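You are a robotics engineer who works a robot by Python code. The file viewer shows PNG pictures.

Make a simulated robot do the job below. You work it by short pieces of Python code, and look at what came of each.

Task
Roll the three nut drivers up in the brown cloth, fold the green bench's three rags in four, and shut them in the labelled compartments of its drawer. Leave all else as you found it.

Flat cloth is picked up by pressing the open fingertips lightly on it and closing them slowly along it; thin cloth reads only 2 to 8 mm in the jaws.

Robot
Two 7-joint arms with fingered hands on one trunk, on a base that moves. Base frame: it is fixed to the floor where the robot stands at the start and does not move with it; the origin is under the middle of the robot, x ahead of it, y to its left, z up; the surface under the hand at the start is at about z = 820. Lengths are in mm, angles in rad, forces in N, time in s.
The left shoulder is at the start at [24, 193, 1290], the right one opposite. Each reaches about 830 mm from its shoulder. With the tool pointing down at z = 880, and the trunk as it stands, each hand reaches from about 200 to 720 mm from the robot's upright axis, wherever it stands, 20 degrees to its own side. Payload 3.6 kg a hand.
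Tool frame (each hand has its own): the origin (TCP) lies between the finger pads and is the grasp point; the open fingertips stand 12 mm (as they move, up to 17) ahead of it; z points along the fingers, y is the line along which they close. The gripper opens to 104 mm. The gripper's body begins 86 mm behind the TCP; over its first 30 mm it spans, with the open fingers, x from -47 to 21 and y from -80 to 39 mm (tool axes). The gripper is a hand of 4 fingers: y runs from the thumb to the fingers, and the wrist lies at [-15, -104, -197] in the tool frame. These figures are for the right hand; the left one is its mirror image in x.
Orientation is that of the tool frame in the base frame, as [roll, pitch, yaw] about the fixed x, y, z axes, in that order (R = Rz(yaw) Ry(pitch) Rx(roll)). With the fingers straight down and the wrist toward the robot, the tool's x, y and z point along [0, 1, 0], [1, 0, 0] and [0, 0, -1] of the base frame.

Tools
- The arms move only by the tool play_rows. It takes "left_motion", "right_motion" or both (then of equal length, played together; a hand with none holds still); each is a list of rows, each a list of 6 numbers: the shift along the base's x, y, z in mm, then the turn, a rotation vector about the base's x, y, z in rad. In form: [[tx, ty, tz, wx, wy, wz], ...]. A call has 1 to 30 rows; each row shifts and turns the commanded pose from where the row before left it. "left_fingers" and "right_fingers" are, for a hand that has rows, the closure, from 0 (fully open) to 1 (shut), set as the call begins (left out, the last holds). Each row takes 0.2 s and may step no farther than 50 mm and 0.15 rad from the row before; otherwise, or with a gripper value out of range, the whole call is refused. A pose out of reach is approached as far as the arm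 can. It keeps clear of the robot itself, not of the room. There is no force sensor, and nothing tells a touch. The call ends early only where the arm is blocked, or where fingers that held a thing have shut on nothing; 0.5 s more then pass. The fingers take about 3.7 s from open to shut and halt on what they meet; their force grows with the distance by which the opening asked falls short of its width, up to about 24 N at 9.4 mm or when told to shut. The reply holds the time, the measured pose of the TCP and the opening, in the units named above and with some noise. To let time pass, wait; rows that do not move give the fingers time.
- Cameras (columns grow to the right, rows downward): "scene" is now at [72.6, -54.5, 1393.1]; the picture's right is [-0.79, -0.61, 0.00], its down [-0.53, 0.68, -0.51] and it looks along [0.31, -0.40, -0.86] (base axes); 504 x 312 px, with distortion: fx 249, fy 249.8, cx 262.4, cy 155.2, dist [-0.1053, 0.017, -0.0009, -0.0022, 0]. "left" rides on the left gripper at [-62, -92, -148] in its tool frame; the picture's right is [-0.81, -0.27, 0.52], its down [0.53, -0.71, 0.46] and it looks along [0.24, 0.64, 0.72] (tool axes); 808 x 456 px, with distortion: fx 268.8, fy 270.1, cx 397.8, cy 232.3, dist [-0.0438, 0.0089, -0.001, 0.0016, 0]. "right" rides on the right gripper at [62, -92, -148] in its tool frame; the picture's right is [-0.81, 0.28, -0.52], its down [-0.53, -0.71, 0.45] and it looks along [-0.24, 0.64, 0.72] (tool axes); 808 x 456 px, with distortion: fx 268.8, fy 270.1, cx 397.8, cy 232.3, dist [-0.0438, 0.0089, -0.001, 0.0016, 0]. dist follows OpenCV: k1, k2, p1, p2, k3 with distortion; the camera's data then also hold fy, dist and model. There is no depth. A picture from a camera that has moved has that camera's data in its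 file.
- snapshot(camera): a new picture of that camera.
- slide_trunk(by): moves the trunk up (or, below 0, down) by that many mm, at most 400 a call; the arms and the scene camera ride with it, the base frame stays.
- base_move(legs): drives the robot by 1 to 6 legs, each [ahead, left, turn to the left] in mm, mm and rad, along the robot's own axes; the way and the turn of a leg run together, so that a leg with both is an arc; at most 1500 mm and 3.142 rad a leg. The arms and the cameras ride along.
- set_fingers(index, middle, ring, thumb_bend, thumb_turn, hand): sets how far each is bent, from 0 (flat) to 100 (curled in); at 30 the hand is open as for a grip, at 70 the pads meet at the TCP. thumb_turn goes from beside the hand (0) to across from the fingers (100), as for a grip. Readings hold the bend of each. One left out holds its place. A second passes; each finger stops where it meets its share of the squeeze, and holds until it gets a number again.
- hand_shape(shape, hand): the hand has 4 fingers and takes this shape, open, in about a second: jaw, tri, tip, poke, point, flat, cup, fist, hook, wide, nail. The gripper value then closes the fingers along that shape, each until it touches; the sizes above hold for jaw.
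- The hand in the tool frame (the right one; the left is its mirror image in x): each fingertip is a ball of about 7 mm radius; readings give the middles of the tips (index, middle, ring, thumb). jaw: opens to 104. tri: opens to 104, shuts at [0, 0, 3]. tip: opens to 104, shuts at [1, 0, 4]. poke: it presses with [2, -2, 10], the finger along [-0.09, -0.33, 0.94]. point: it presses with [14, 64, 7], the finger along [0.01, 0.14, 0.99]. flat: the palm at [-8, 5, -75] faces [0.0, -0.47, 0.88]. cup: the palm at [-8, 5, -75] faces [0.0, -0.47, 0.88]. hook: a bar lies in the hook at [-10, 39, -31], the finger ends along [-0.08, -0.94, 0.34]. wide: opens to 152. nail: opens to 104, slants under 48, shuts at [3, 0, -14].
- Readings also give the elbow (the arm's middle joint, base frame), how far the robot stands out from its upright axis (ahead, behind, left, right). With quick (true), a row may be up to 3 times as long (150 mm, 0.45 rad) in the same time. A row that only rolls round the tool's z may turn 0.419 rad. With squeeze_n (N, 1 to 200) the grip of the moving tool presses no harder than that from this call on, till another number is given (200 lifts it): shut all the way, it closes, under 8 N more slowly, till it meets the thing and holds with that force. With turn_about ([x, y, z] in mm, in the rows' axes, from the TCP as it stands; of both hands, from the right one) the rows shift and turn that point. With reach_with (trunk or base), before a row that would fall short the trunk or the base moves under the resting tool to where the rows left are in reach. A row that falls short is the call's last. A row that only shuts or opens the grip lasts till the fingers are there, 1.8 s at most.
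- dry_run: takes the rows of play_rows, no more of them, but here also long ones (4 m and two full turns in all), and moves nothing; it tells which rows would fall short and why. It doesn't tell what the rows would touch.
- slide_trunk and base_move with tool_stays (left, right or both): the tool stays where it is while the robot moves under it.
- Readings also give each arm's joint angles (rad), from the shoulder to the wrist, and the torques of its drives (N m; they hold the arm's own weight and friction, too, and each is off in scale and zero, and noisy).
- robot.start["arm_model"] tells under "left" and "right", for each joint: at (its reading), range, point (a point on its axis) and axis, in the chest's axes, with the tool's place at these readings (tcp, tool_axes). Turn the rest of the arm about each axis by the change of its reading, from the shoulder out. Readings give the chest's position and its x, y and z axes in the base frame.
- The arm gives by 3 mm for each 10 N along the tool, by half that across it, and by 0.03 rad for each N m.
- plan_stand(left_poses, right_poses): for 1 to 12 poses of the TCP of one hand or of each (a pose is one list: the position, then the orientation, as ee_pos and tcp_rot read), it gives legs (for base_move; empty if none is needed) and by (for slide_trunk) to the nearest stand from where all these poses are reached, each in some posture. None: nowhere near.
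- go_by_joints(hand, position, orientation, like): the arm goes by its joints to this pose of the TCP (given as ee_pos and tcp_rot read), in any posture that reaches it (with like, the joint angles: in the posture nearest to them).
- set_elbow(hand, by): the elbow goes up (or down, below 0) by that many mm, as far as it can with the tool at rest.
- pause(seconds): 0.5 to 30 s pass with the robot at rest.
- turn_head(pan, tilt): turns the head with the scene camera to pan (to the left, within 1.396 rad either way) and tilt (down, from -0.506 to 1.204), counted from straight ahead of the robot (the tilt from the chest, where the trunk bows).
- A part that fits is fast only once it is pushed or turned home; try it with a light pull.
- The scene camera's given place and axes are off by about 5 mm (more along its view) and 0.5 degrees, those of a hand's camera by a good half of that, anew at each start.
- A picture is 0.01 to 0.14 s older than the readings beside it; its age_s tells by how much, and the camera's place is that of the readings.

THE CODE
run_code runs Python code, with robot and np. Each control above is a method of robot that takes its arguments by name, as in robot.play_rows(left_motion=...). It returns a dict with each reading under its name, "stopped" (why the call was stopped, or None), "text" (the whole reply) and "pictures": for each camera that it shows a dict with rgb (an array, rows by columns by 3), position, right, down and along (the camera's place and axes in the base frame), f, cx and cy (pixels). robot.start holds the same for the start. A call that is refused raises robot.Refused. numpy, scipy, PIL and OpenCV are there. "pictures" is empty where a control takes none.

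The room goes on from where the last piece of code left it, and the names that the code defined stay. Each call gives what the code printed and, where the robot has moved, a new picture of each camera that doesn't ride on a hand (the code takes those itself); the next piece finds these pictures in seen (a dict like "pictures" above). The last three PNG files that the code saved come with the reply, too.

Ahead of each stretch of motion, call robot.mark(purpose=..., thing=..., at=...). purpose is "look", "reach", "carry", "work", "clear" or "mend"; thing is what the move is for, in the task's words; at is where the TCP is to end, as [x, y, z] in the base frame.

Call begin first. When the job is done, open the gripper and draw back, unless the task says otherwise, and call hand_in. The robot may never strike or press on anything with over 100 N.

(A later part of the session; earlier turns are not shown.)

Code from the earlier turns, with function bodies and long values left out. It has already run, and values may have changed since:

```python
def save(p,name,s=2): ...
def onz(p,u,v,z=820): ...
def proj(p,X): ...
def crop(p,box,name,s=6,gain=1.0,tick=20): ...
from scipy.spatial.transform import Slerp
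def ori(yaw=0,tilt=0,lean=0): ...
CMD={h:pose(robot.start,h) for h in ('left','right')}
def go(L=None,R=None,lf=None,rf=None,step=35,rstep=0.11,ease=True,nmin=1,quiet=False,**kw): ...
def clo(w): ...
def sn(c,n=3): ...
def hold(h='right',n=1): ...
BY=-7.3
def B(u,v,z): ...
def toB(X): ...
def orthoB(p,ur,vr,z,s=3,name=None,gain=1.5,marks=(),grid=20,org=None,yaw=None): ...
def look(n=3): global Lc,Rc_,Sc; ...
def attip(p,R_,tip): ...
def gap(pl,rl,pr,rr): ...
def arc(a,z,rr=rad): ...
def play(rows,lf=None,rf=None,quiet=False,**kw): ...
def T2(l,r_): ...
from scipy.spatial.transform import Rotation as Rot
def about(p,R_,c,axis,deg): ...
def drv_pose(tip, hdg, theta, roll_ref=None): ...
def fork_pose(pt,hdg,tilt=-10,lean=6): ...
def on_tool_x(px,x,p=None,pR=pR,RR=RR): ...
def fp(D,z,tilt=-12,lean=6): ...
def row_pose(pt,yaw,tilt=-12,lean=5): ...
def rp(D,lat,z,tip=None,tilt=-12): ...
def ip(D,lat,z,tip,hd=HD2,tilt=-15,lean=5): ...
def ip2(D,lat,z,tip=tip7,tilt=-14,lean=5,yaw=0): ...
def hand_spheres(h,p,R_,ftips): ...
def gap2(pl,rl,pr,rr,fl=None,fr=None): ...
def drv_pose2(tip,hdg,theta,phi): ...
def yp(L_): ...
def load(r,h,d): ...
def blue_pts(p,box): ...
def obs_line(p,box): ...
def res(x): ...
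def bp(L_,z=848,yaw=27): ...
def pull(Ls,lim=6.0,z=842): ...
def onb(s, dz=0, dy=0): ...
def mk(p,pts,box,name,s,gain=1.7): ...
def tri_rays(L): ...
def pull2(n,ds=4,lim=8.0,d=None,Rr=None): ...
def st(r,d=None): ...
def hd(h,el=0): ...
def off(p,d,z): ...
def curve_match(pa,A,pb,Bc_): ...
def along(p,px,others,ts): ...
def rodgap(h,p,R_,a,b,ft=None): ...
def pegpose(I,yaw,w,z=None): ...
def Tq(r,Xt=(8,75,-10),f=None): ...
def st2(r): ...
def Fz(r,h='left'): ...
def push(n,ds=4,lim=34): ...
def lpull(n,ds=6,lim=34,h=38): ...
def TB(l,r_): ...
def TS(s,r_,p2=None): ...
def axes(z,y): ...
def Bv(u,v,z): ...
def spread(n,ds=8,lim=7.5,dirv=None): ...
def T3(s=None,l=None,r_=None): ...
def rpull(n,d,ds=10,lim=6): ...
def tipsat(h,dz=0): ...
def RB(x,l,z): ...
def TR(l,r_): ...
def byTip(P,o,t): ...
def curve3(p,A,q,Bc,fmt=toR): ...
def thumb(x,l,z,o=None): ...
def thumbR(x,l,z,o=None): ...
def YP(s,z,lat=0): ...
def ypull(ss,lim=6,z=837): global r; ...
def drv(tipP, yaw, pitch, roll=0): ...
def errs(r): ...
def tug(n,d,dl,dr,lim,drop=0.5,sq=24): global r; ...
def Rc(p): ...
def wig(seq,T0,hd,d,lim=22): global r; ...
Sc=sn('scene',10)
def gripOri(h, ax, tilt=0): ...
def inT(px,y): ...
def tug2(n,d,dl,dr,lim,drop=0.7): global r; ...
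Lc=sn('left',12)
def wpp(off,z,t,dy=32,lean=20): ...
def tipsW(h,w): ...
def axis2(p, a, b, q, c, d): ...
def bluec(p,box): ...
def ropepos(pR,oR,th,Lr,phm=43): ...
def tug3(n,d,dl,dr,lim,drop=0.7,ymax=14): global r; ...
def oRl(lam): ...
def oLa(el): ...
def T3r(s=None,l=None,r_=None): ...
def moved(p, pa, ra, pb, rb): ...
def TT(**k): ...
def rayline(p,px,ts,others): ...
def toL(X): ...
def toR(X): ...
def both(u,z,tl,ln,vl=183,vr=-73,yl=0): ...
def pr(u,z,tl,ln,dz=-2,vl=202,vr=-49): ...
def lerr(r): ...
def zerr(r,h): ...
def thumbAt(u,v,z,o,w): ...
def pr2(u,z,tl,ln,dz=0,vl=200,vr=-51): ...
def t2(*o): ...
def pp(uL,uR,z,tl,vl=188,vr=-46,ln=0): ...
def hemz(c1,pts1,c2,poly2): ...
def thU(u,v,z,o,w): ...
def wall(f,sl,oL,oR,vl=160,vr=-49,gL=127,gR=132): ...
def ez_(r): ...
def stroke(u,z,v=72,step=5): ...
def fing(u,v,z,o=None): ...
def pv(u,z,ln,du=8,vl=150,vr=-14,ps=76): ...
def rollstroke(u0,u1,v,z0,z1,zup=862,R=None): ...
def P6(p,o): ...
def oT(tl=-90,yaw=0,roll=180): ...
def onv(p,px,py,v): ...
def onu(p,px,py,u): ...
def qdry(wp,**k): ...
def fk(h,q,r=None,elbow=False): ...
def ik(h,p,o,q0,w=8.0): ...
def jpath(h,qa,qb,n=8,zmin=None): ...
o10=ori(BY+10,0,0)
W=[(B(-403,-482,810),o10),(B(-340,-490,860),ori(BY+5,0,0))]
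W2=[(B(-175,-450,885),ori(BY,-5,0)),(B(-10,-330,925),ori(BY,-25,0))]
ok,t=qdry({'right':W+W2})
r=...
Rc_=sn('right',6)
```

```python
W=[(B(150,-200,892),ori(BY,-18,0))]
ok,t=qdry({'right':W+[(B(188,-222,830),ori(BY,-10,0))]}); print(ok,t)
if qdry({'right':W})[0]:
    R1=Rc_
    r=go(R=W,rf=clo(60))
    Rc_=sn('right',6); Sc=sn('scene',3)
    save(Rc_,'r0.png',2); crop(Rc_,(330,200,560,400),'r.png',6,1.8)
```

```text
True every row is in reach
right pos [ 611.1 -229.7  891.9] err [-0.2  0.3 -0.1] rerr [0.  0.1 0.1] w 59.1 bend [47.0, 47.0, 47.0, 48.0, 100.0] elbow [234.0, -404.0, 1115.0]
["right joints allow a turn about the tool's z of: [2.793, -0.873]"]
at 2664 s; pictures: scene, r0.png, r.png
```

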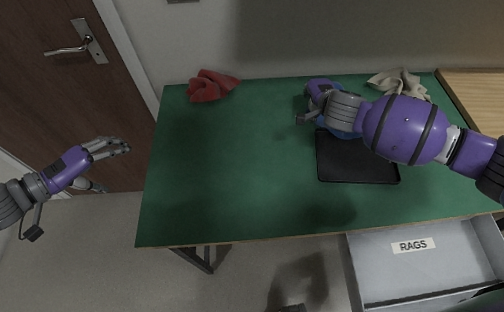

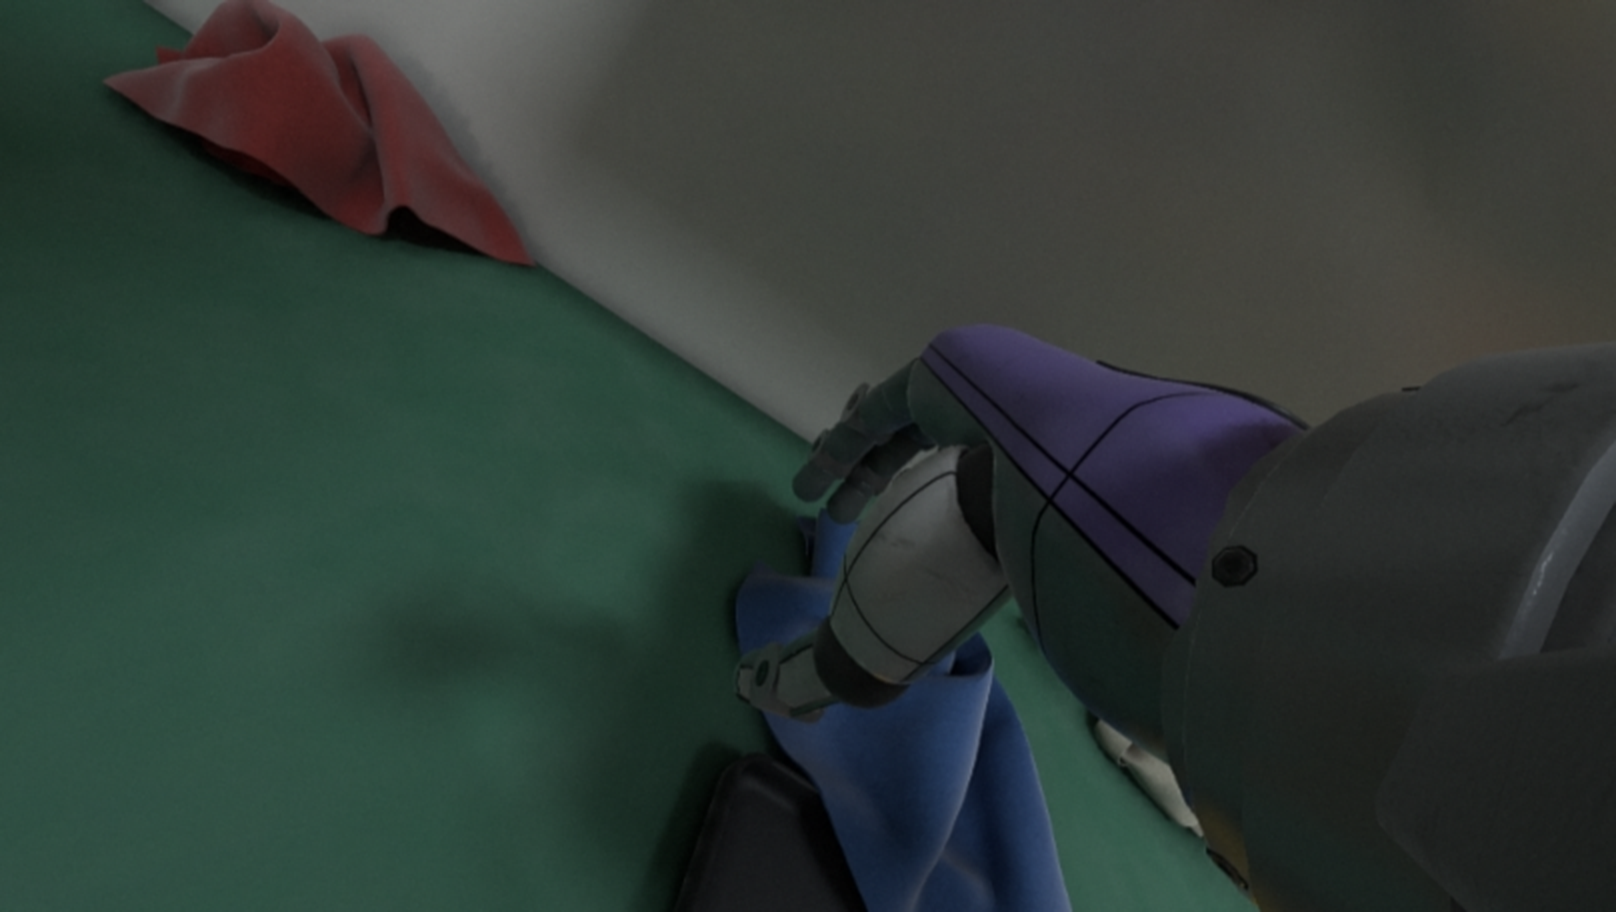

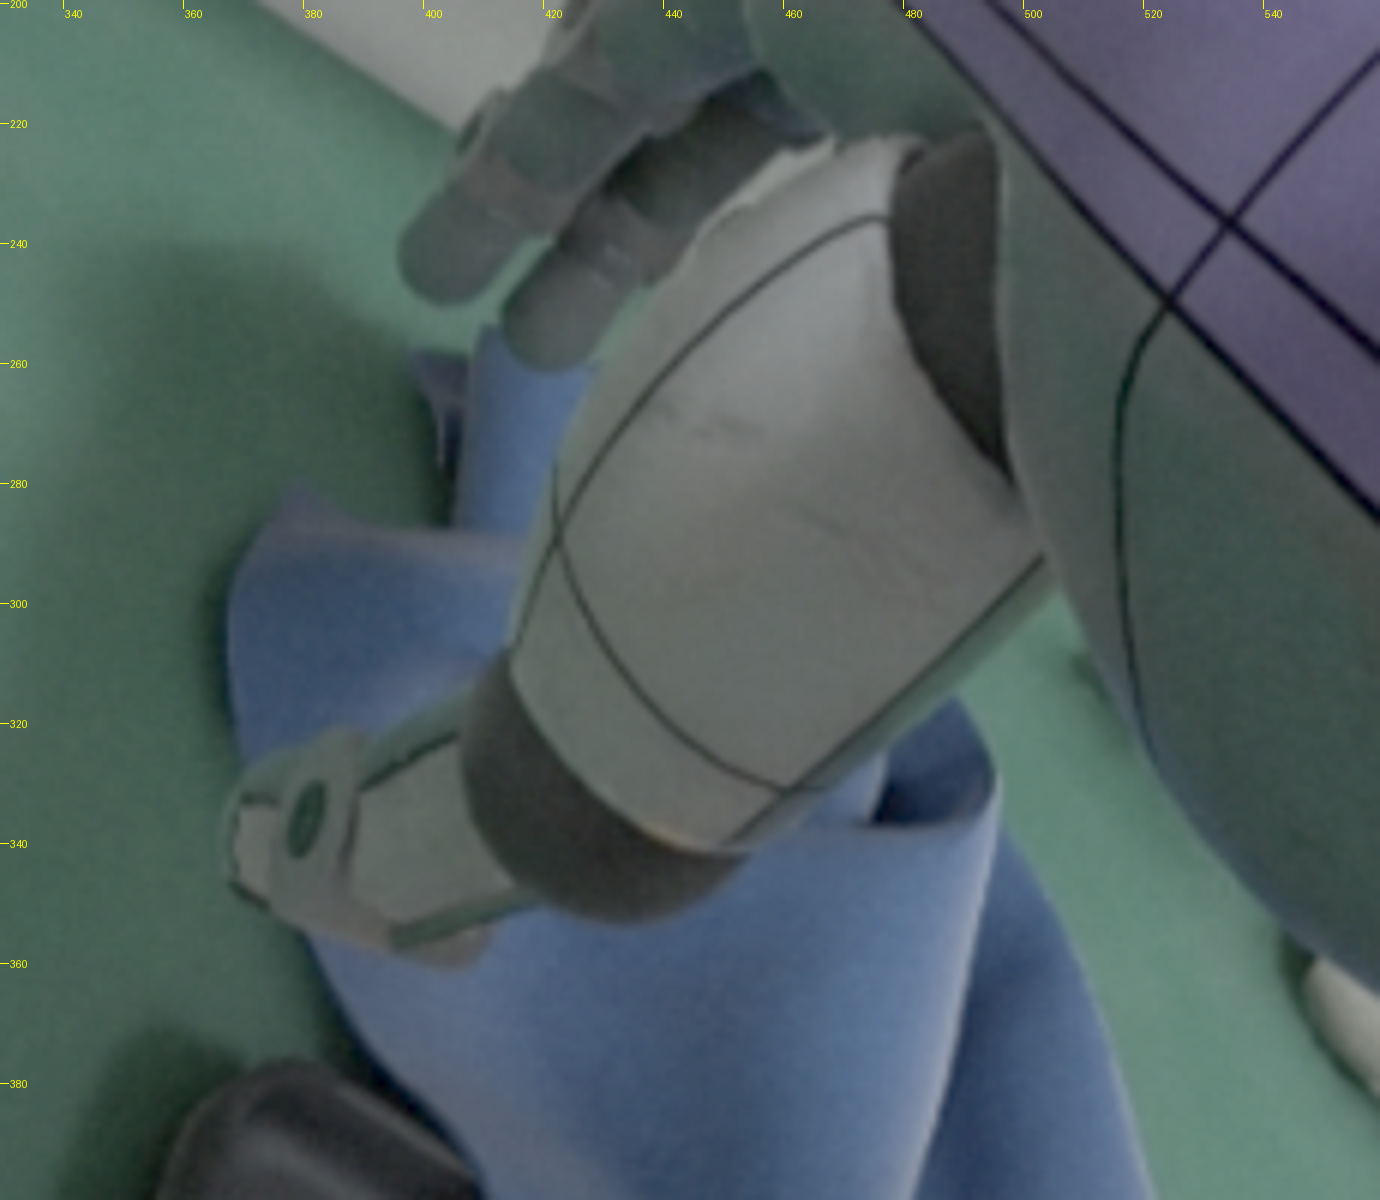

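```python
print('corner',toB(onz(Rc_,379,279.5,821)).round(), t2((Rc_,(379,279.5)),(Lc,(492,165))))
for px in ((372,289),(367,302),(369,322),(385,365),(387,287),(400,288),(416,289)):
    print(px,[toB(onz(Rc_,*px,z)).round() for z in (822,835,850)])
print('ridge', t2((Rc_,(372,289)),(R1,(290,196))), t2((Rc_,(400,288)),(R1,(308,192))))
orthoB(Rc_,(100,300),(-330,-130),824,5,'o.png')
```

```text
corner [ 222. -214.  821.] (array([ 214., -212.,  826.]), array([1.2, 1.2]))
(372, 289) [array([ 203., -209.,  822.]), array([ 189., -204.,  835.]), array([ 174., -198.,  850.])]
(367, 302) [array([ 185., -207.,  822.]), array([ 173., -202.,  835.]), array([ 158., -196.,  850.])]
(369, 322) [array([ 165., -214.,  822.]), array([ 155., -208.,  835.]), array([ 142., -202.,  850.])]
(385, 365) [array([ 135., -236.,  822.]), array([ 126., -229.,  835.]), array([ 116., -221.,  850.])]
(387, 287) [array([ 217., -224.,  822.]), array([ 202., -218.,  835.]), array([ 185., -211.,  850.])]
(400, 288) [array([ 226., -240.,  822.]), array([ 211., -233.,  835.]), array([ 193., -224.,  850.])]
(416, 289) [array([ 239., -261.,  822.]), array([ 223., -252.,  835.]), array([ 204., -242.,  850.])]
ridge (array([ 198., -206.,  823.]), array([3.3, 3.3])) (array([ 195., -225.,  845.]), array([3., 3.]))
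at 2664 s; pictures: o.png
```

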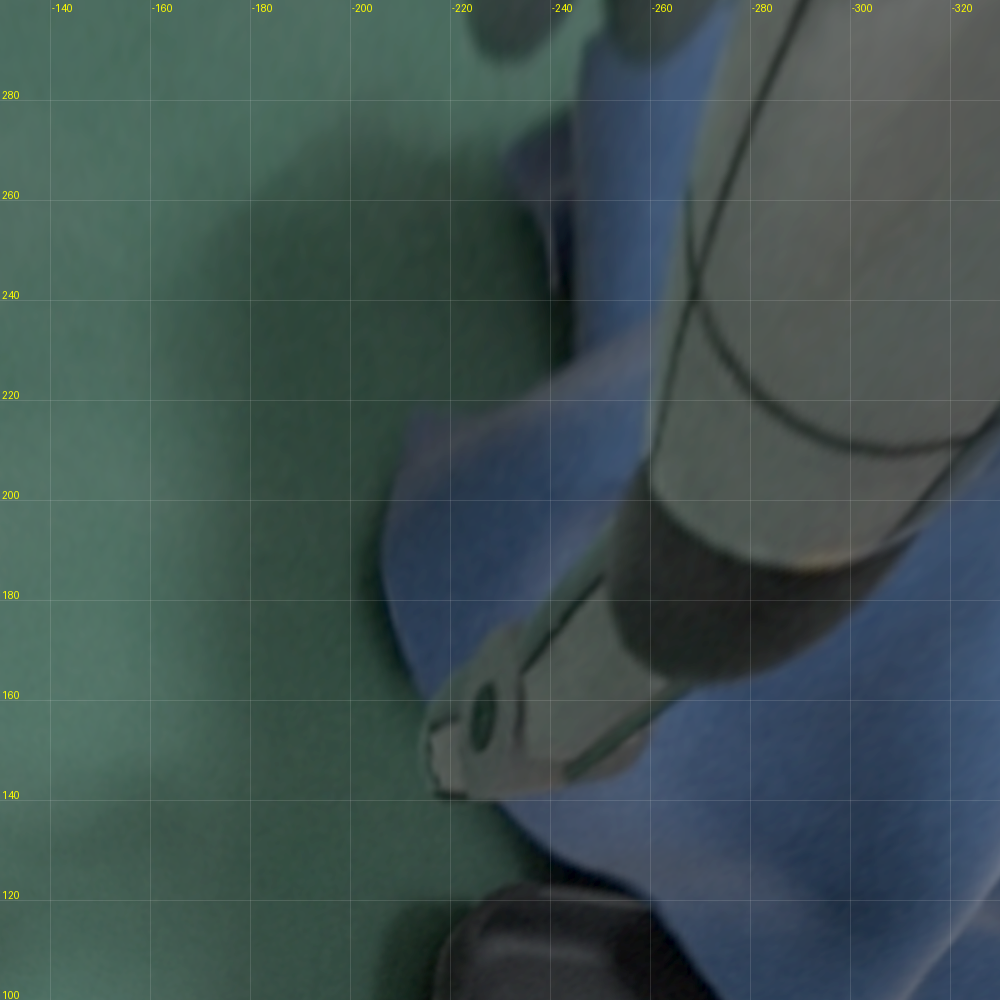

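```python
robot.mark(purpose='reach',thing='blue rag',at=B(199,-221,832).tolist())
for tl in (-3,-6,-9,-12):
    og=ori(BY,tl,-6)
    W=[(B(196,-221,865),og),(B(199,-221,833),og)]
    ok,t=qdry({'right':W},step=20); print(tl,ok,t)
    if ok: break
if ok:
    r=go(R=W,rf=clo(44),step=20)
    look(2); crop(Rc_,(300,180,520,380),'r0.png',5,1.8); crop(Lc,(440,80,600,200),'l0.png',6,1.8)
    print([toB(x).round() for x in tipsat('right')] if callable(tipsat) else '')
```

```text
-3 True every row is in reach
right pos [ 657.1 -256.2  835.9] err [-0.1  0.9  2.9] rerr [ 0.1 -0.  -0.1] w 43.4 bend [53.0, 53.0, 53.0, 53.0, 100.0] elbow [295.0, -349.0, 1122.0]
["right joints allow a turn about the tool's z of: [1.222, -0.524]"]
[array([ 229., -215.,  830.]), array([ 229., -233.,  832.]), array([ 228., -248.,  836.]), array([ 170., -221.,  829.])]
at 2667 s; pictures: scene, r0.png, l0.png
```

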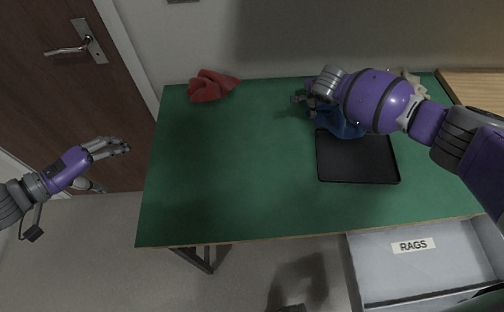

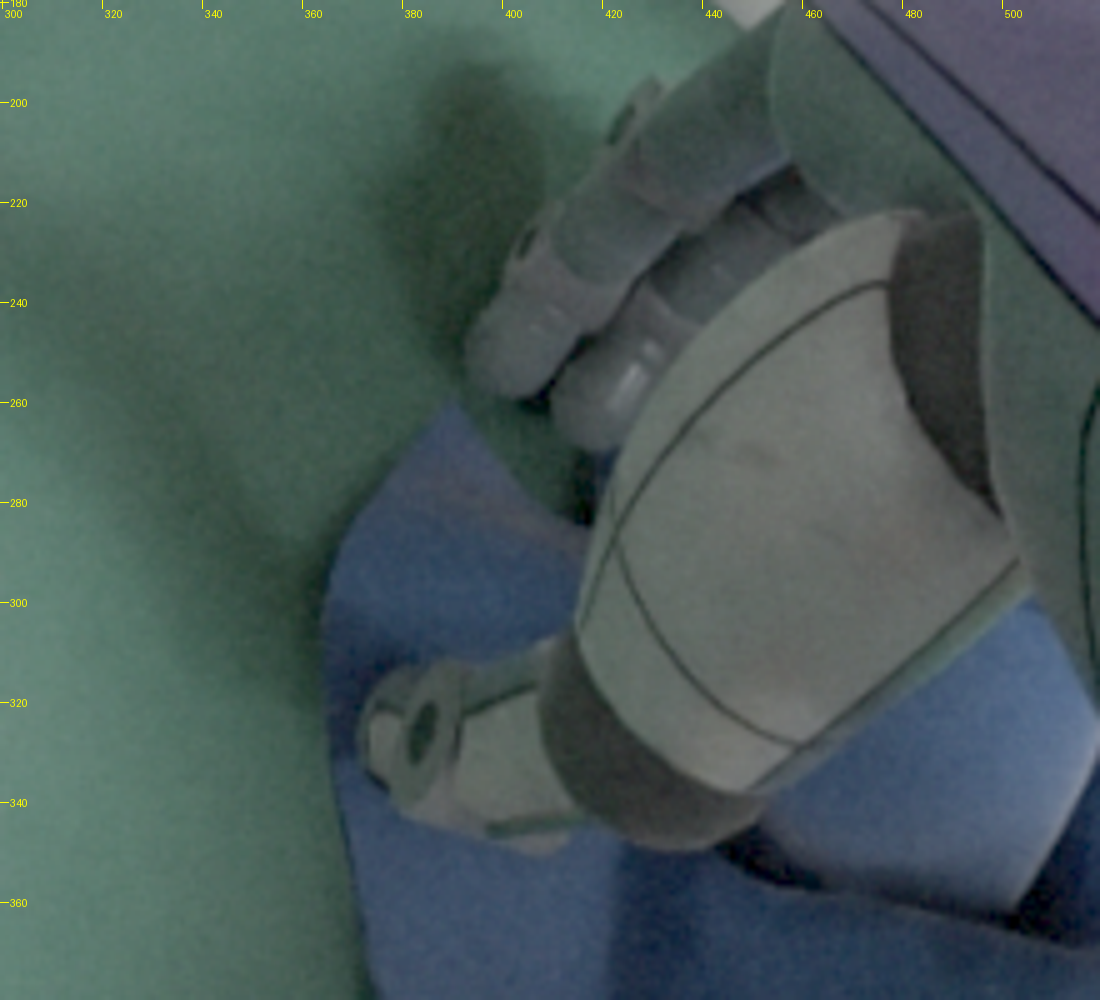

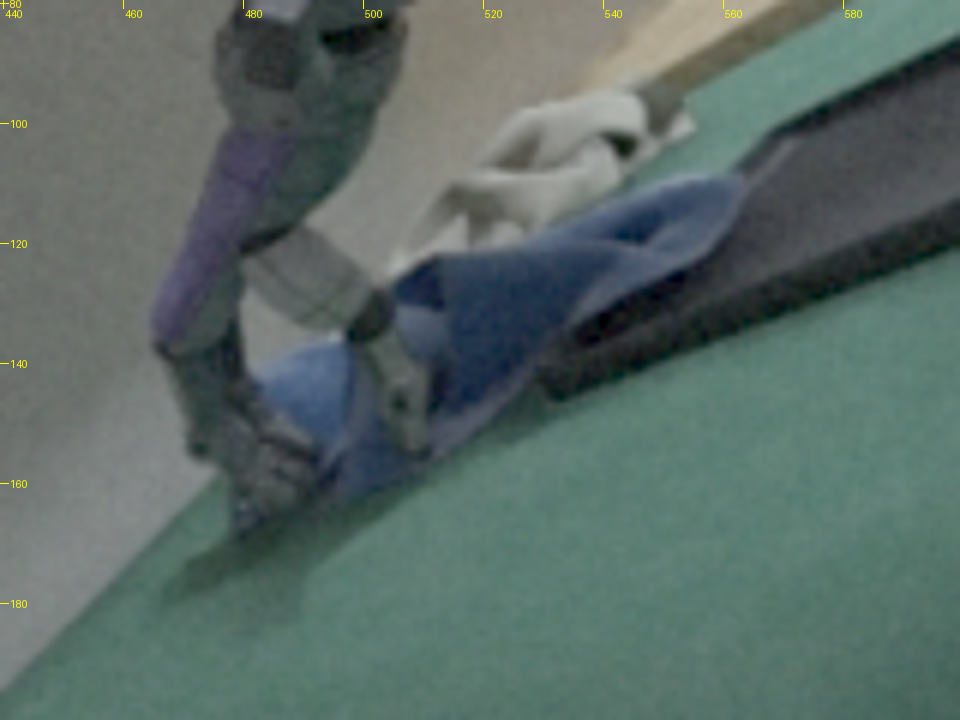

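```python
r=go(R=[(B(198,-221,834),og)],rf=clo(18),nmin=5,squeeze_n=16)
r=play(hold('right',1),rf=1.0,squeeze_n=20)
r=play(hold('right',2))
print(r['right_fingertips'])
robot.mark(purpose='carry',thing='blue rag',at=B(-30,0,1200).tolist())
r=go(R=[(B(185,-212,885),ori(BY,-10,-3))],step=14)
look(2); crop(Rc_,(300,180,560,420),'r.png',5,1.8); crop(Lc,(440,70,600,200),'l.png',6,1.8)
```

```text
right pos [ 656.5 -256.9  834.1] err [0.3 0.1 0.1] rerr [-0.  -0.1 -0.1] w 10.4 bend [69.0, 66.0, 70.0, 67.0, 100.0] elbow [294.0, -350.0, 1121.0]
["right joints allow a turn about the tool's z of: [1.222, -0.524]"]
right pos [ 656.  -256.5  833.8] err [-0.2  0.5 -0.2] rerr [ 0.1 -0.1  0. ] w 6.7 bend [70.0, 69.0, 70.0, 68.0, 100.0] elbow [294.0, -350.0, 1121.0]
["right joints allow a turn about the tool's z of: [1.222, -0.524]"]
right pos [ 656.1 -256.8  833.9] err [-0.1  0.2 -0.1] rerr [-0.  -0.1 -0.1] w 6.2 bend [70.0, 69.0, 71.0, 68.0, 100.0] elbow [294.0, -350.0, 1121.0]
["right joints allow a turn about the tool's z of: [1.222, -0.524]"]
[[6.2, 7.5, 2.6], [-12.3, 10.2, 3.6], [-27.6, 4.2, -0.1], [0.6, -6.0, 1.1]]
right pos [ 644.  -246.2  884.4] err [-0.5  0.2 -0.6] rerr [-0.1  0.   0.1] w 3.9 bend [70.0, 70.0, 71.0, 69.0, 100.0] elbow [269.0, -384.0, 1127.0]
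["right joints allow a turn about the tool's z of: [1.745, -0.698]"]
at 2675 s; pictures: scene, r.png, l.png
```

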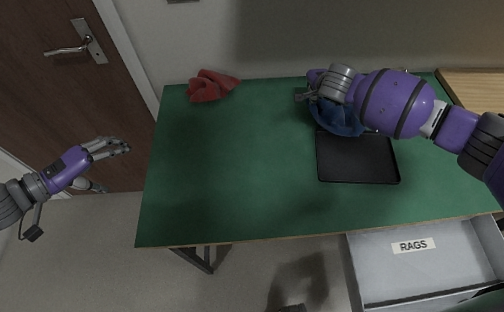

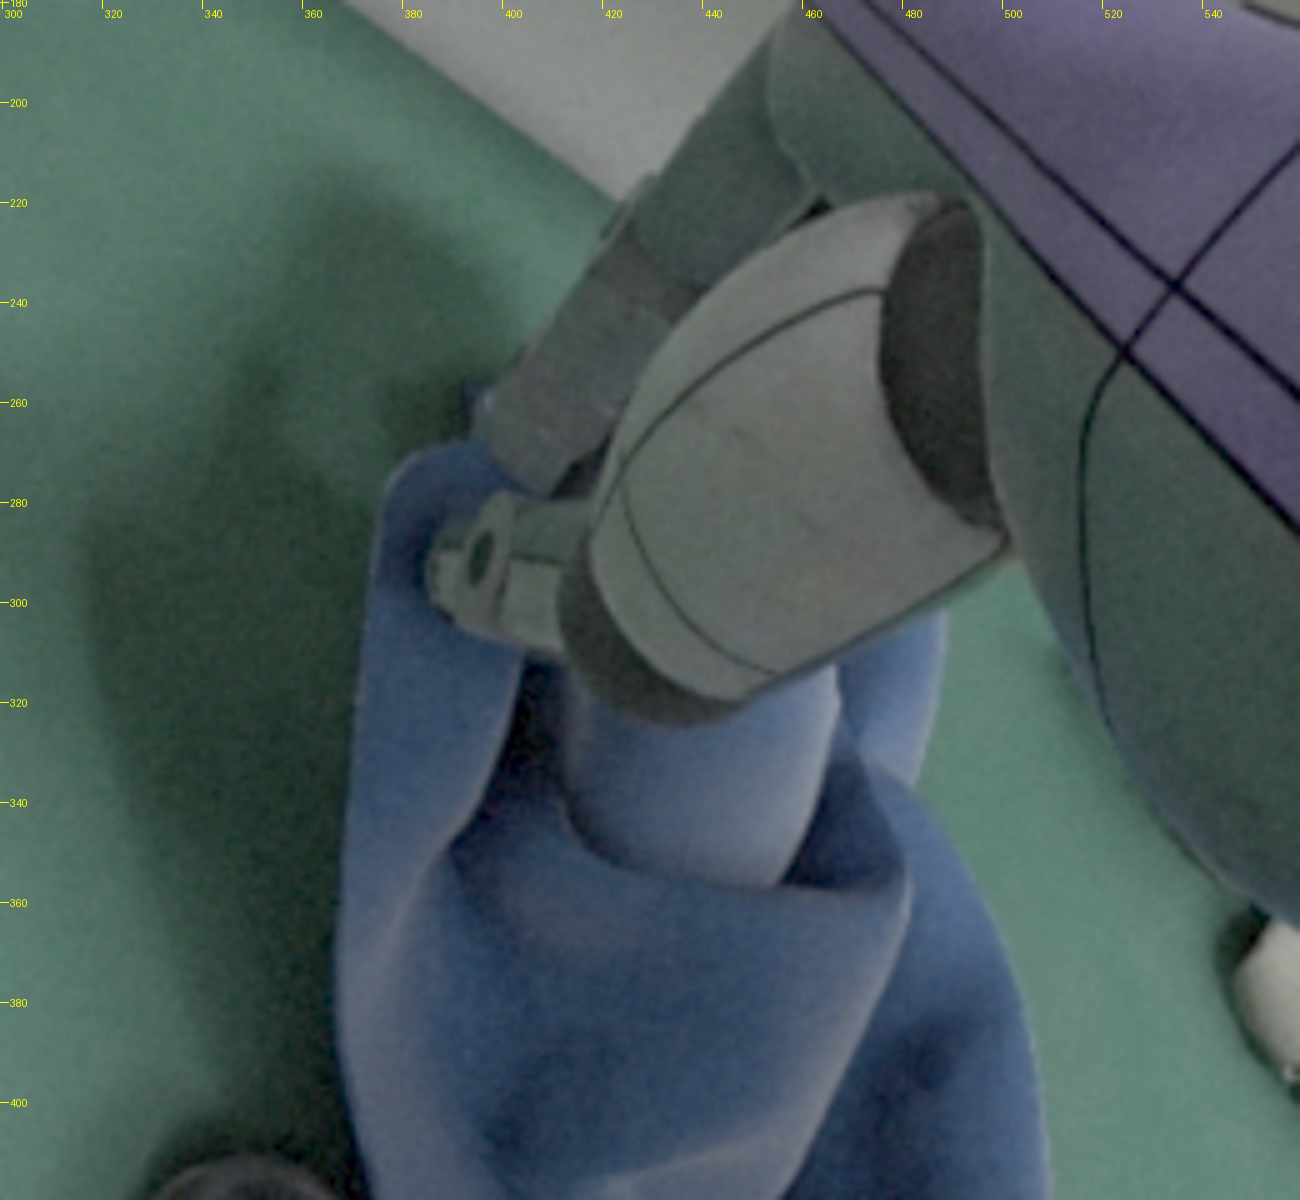

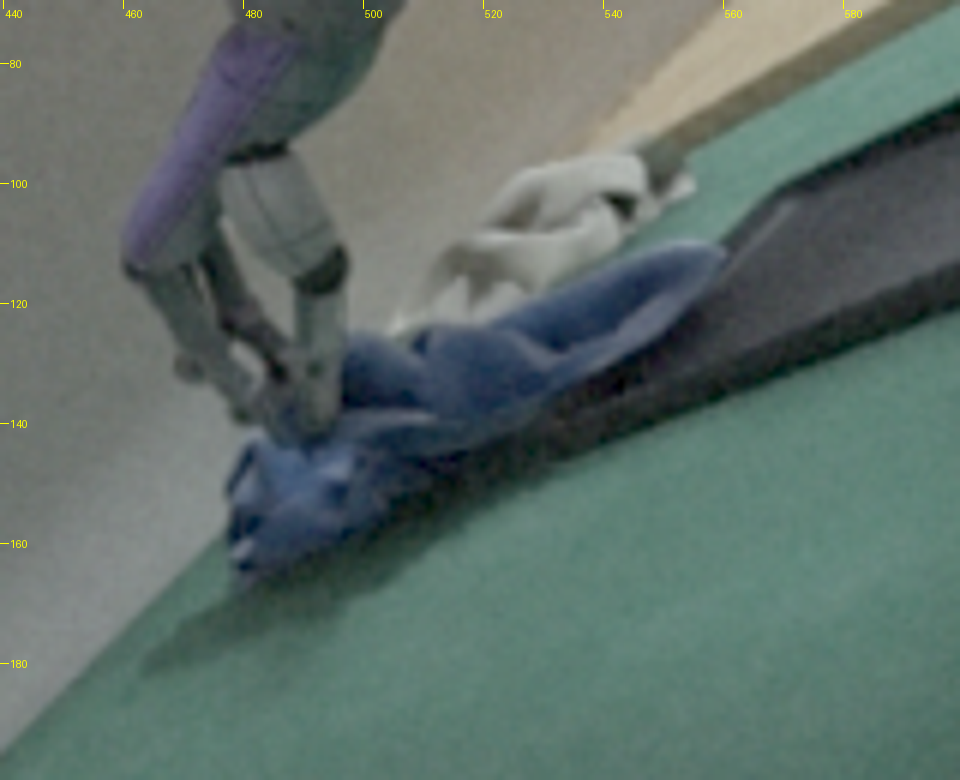

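```python
WR=[(B(150,-150,995),ori(BY,-20,20)),(B(30,-50,1090),ori(BY+5,-18,40)),(B(-20,-10,1200),ori(BY+10,-15,50))]
pl,ol=CMD['left']; eL=(B(-40,215,975),ori(BY-15,-15,-60))
sl=Slerp([0,1],Rot.concatenate([ol,eL[1]]))
WL=[(pl+(eL[0]-pl)*f,sl(f)) for f in (0.3,0.7,1.0)]
ok,t=qdry({'right':WR,'left':WL}); print(ok,t)
if ok:
    r=go(L=WL,R=WR,lf=clo(50),step=28)
    r=robot.pause(seconds=3); LAST=r
    look(3); save(Sc,'s.png',3); save(Lc,'l.png',2); save(Rc_,'r.png',2)
```

```text
True every row is in reach
left pos [477.2 205.1 973.5] err [ 1.7 -0.6 -1.5] rerr [-0.2 -0.1  0.3] w 49.6 bend [51.0, 51.0, 51.0, 51.0, 100.0] elbow [181.0, 465.1, 1169.0]
right pos [ 466.7  -20.5 1199.2] err [-0.1 -0.5 -0.8] rerr [0.  0.1 0.2] w 3.1 bend [70.0, 70.0, 71.0, 69.0, 100.0] elbow [244.0, -439.0, 1182.0]
["left joints allow a turn about the tool's z of: [1.222, -0.524]", "right joints allow a turn about the tool's z of: [1.745, -0.524]"]
at 2686 s; pictures: scene, s.png, l.png, r.png
```

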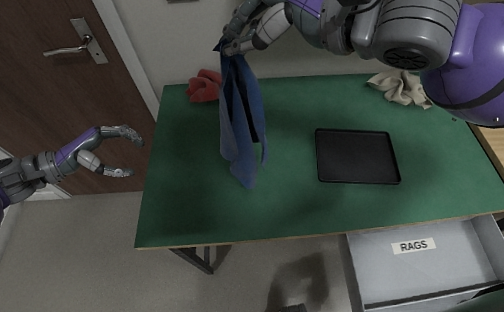

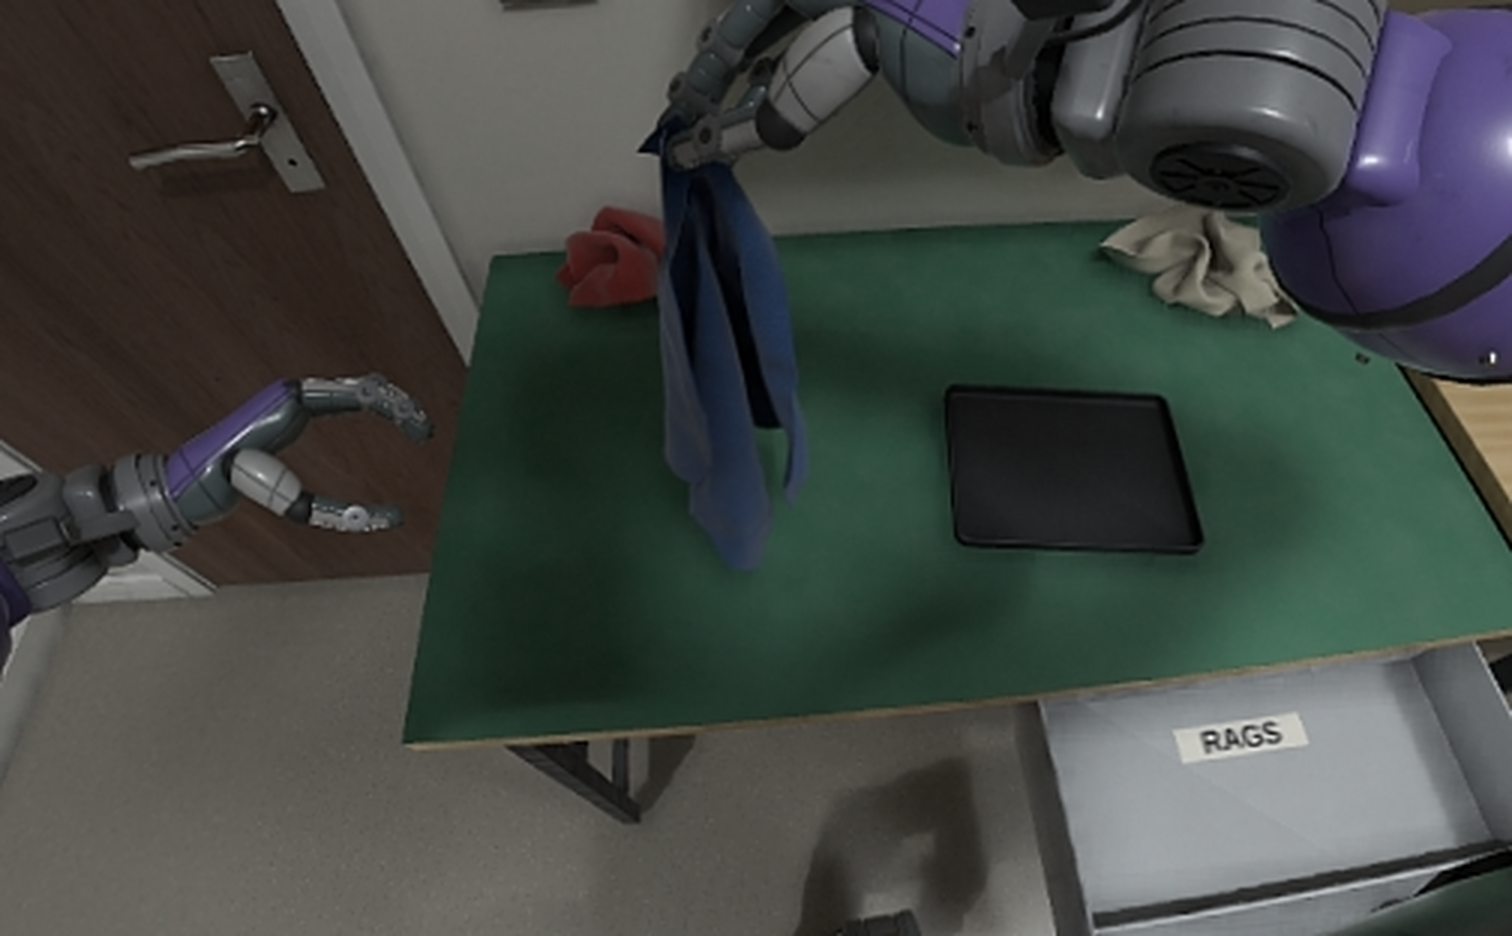

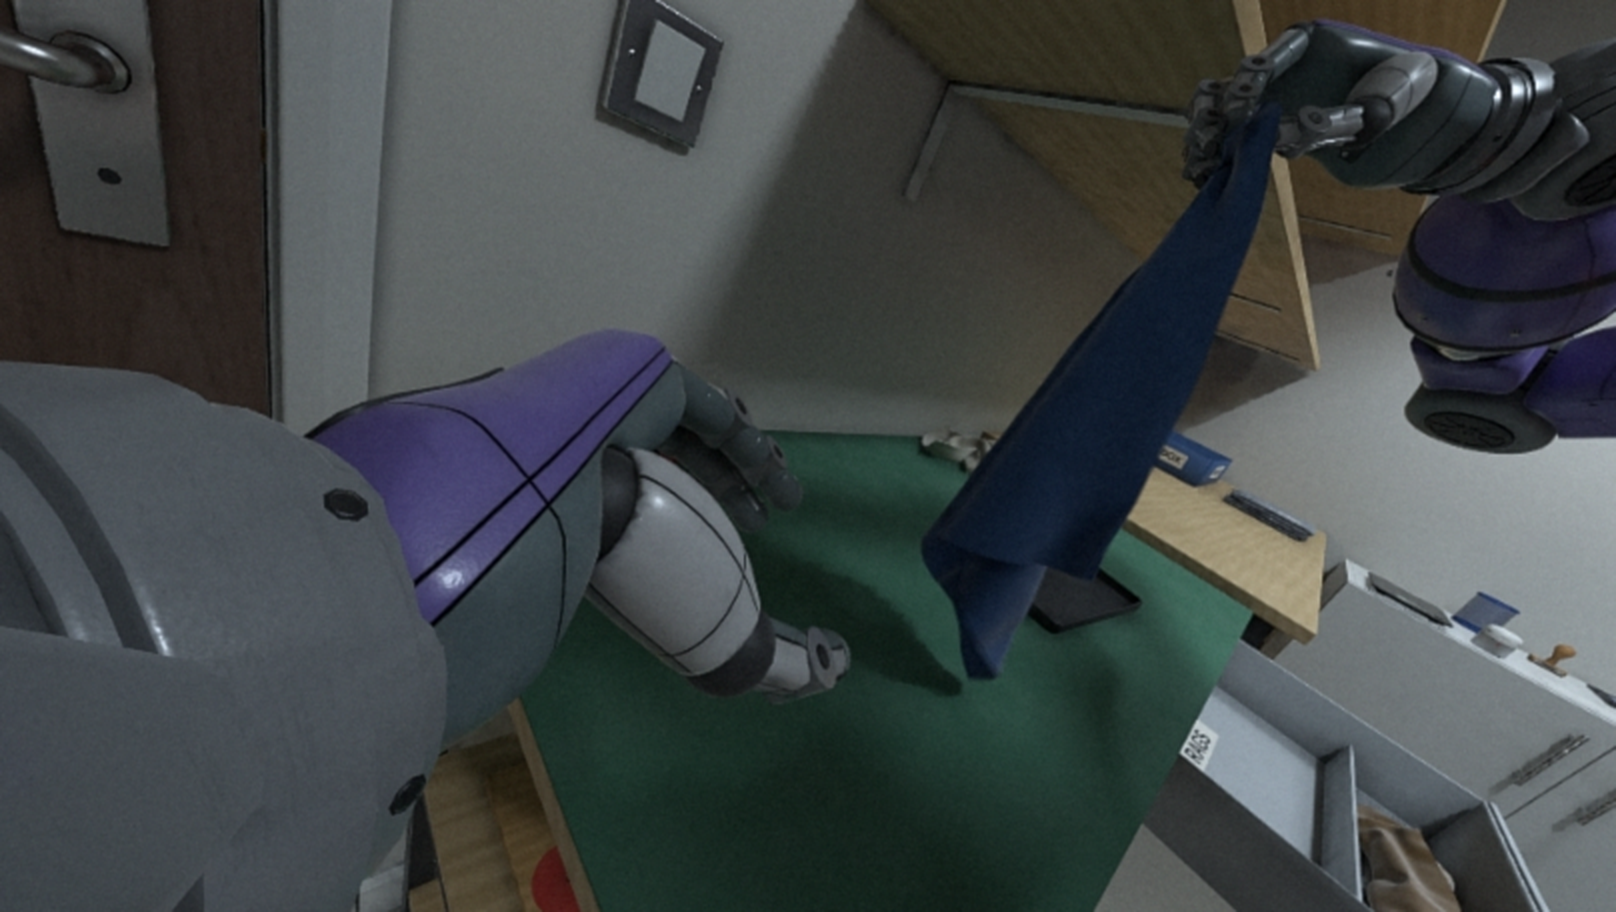

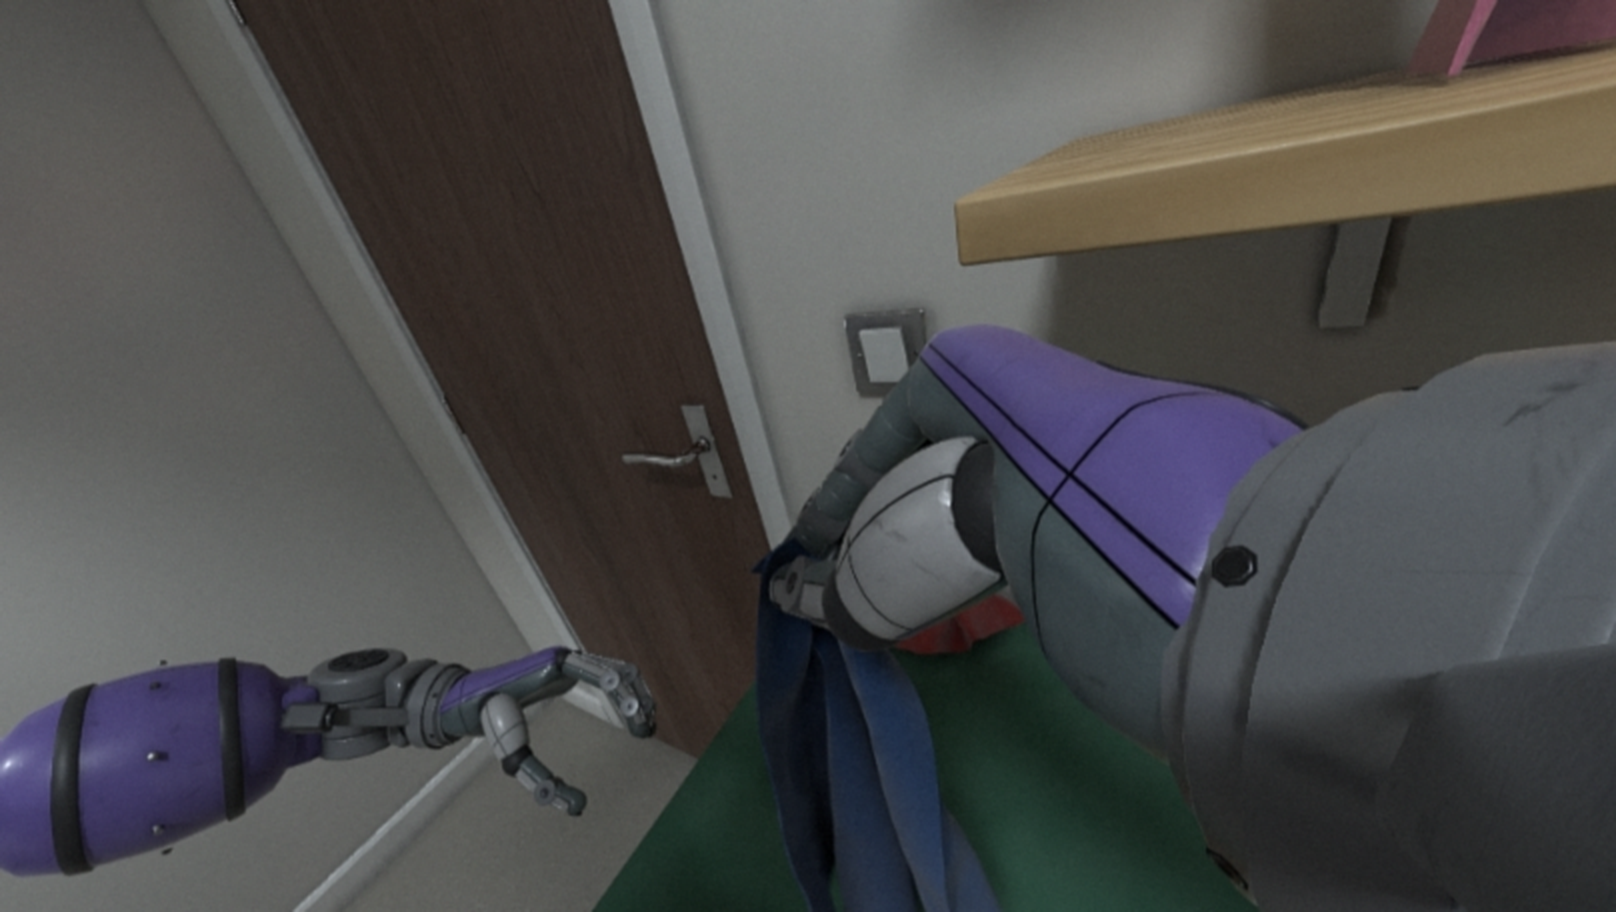

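```python
S1=Sc; L1=Lc
crop(Sc,(200,90,290,200),'s.png',10,1.6); crop(Lc,(440,180,620,350),'l.png',6,1.8)
def cand(p,px,q,zs):
    for z in zs:
        X=onz(p,*px,z); print('  z',z,toB(X).round(),np.round(proj(q,X),1))
cand(Lc,(546.5,289),Sc,(930,940,950,960))
cand(Lc,(461.5,272),Sc,(930,940,950,960))
cand(Lc,(492,339),Sc,(830,845,860,875))
```

```text
z 930 [-66. -99. 930.] [283.2 169. ]
  z 940 [-70. -69. 940.] [269.5 169.5]
  z 950 [-75. -39. 950.] [255. 170.]
  z 960 [-80.  -8. 960.] [240.  170.6]
  z 930 [  2.  44. 930.] [217.6 147.2]
  z 940 [ -8.  64. 940.] [207.7 148.7]
  z 950 [-17.  85. 950.] [197.2 150.3]
  z 960 [-27. 105. 960.] [186.3 151.9]
  z 830 [-54. -49. 830.] [260.4 186. ]
  z 845 [-59. -25. 845.] [250.7 185.8]
  z 860 [-64.  -2. 860.] [240.5 185.6]
  z 875 [-69.  22. 875.] [229.8 185.3]
at 2686 s; pictures: s.png, l.png
```

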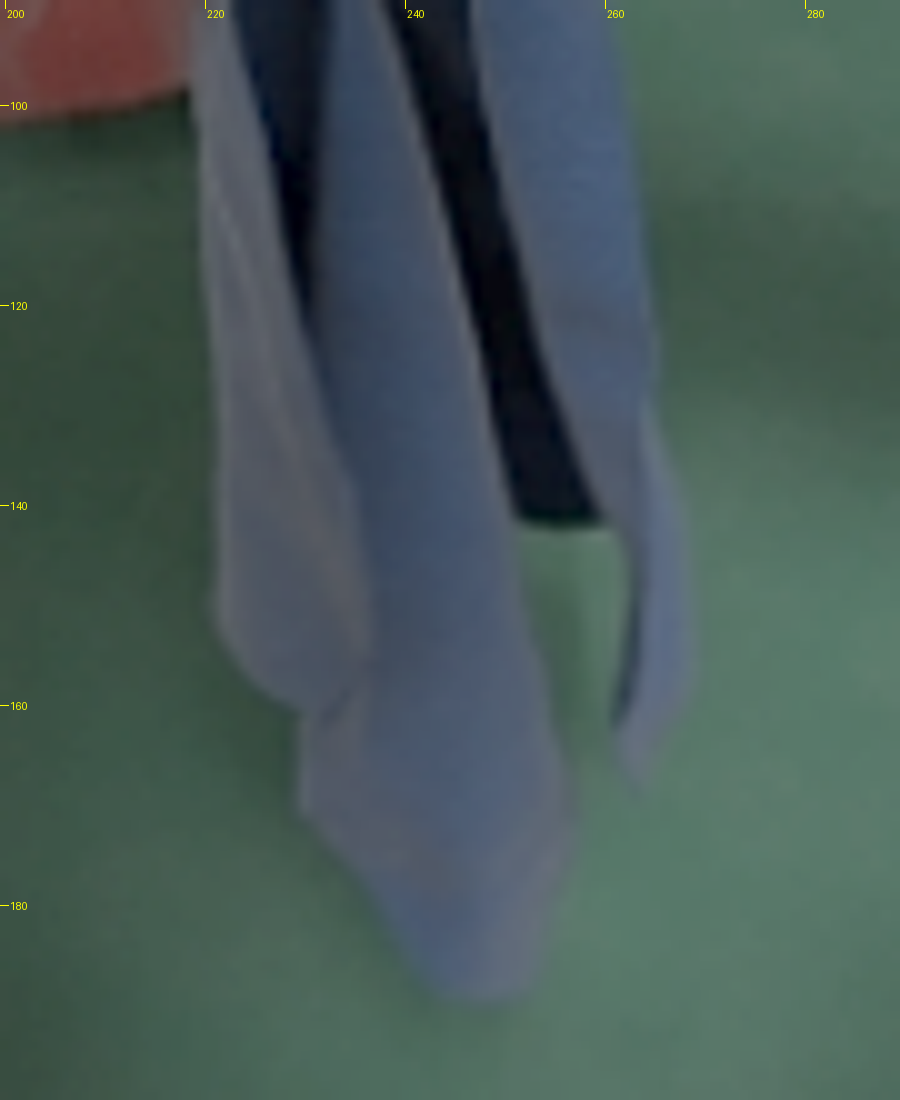

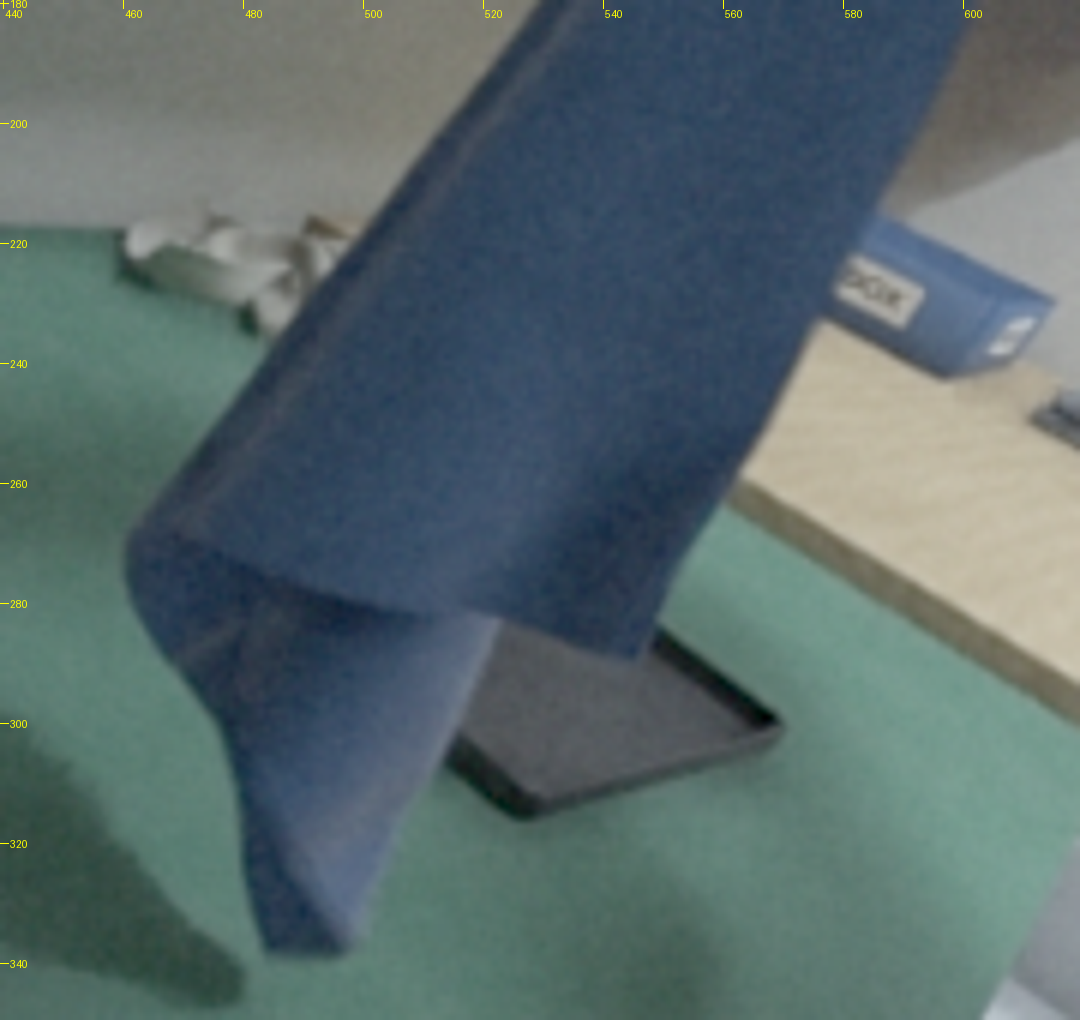

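```python
for u,v,ps,tl,ln in ((50,30,-60,-10,60),(50,30,-75,-10,70),(60,40,-90,0,70),(50,30,-60,-10,80),(60,60,-75,0,50),(20,20,-50,-10,50)):
    print(u,v,ps,tl,ln,qdry({'right':[(B(u,v,1195),ori(BY+ps,tl,ln))]}))
for ps in (20,35,50):
    print('L',ps,qdry({'left':[(B(-20,110,965),ori(BY+ps,-10,-65))]}))
```

```text
50 30 -60 -10 60 (True, 'every row is in reach')
50 30 -75 -10 70 (False, 'right hand would fall short: row 4, 5, 7 (row 4: joint 4 at its end (1 is at the shoulder); short by 4.0 mm and 0.087 rad; another posture of the arm reaches the last pose; with reach_with the robot l')
60 40 -90 0 70 (False, 'right hand would fall short: row 4, 5 (row 4: joint 4 at its end (1 is at the shoulder); short by 3.0 mm and 0.087 rad; no clear posture reaches the last pose from here; it does with the base 0.0 mm a')
50 30 -60 -10 80 (True, 'every row is in reach')
60 60 -75 0 50 (False, "right hand would fall short: row 15, 16 (row 15: the arm would meet the robot's body; short by 7.0 mm and 0.105 rad; another posture of the arm reaches the last pose; with reach_with the robot looks f")
20 20 -50 -10 50 (False, 'right hand would fall short: row 4 (row 4: joint 4 at its end (1 is at the shoulder); short by 3.0 mm and 0.105 rad; another posture of the arm reaches the last pose; with reach_with the robot looks f')
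L 20 (True, 'every row is in reach')
L 35 (True, 'every row is in reach')
L 50 (True, 'every row is in reach')
at 2687 s; pictures: scene
```

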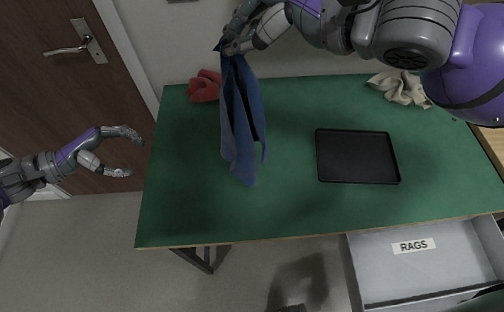

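```python
robot.mark(purpose='reach',thing='blue rag',at=B(30,95,975).tolist())
WR=[(B(50,30,1195),ori(BY-60,-10,68))]
WL=[(B(-35,175,1005),ori(BY+40,-10,-68))]
ok,t=qdry({'right':WR,'left':WL}); print(ok,t,gap2(*WL[0],*WR[0]))
if ok:
    r=go(L=WL,R=WR,rstep=0.07)
    r=robot.pause(seconds=4); LAST=r
    look(3); save(Sc,'s.png',3); save(Lc,'l.png',2); save(Rc_,'r.png',2)
```

```text
True every row is in reach (np.float64(142.5), 28, 27)
left pos [ 476.   165.5 1003.8] err [ 0.6  0.1 -1.2] rerr [0.1 0.2 0. ] w 49.6 bend [51.0, 51.0, 51.0, 50.0, 100.0] elbow [5.0, 355.0, 1030.0]
right pos [ 540.5   10.6 1194.4] err [-0.8 -0.2 -0.6] rerr [-0.2  0.  -0.1] w 2.5 bend [69.0, 69.0, 71.0, 69.0, 100.0] elbow [307.0, -195.0, 1071.0]
["left joints allow a turn about the tool's z of: [5.411, -2.269]", "right joints allow a turn about the tool's z of: [0.698, -3.665]"]
at 2695 s; pictures: scene, s.png, l.png, r.png
```

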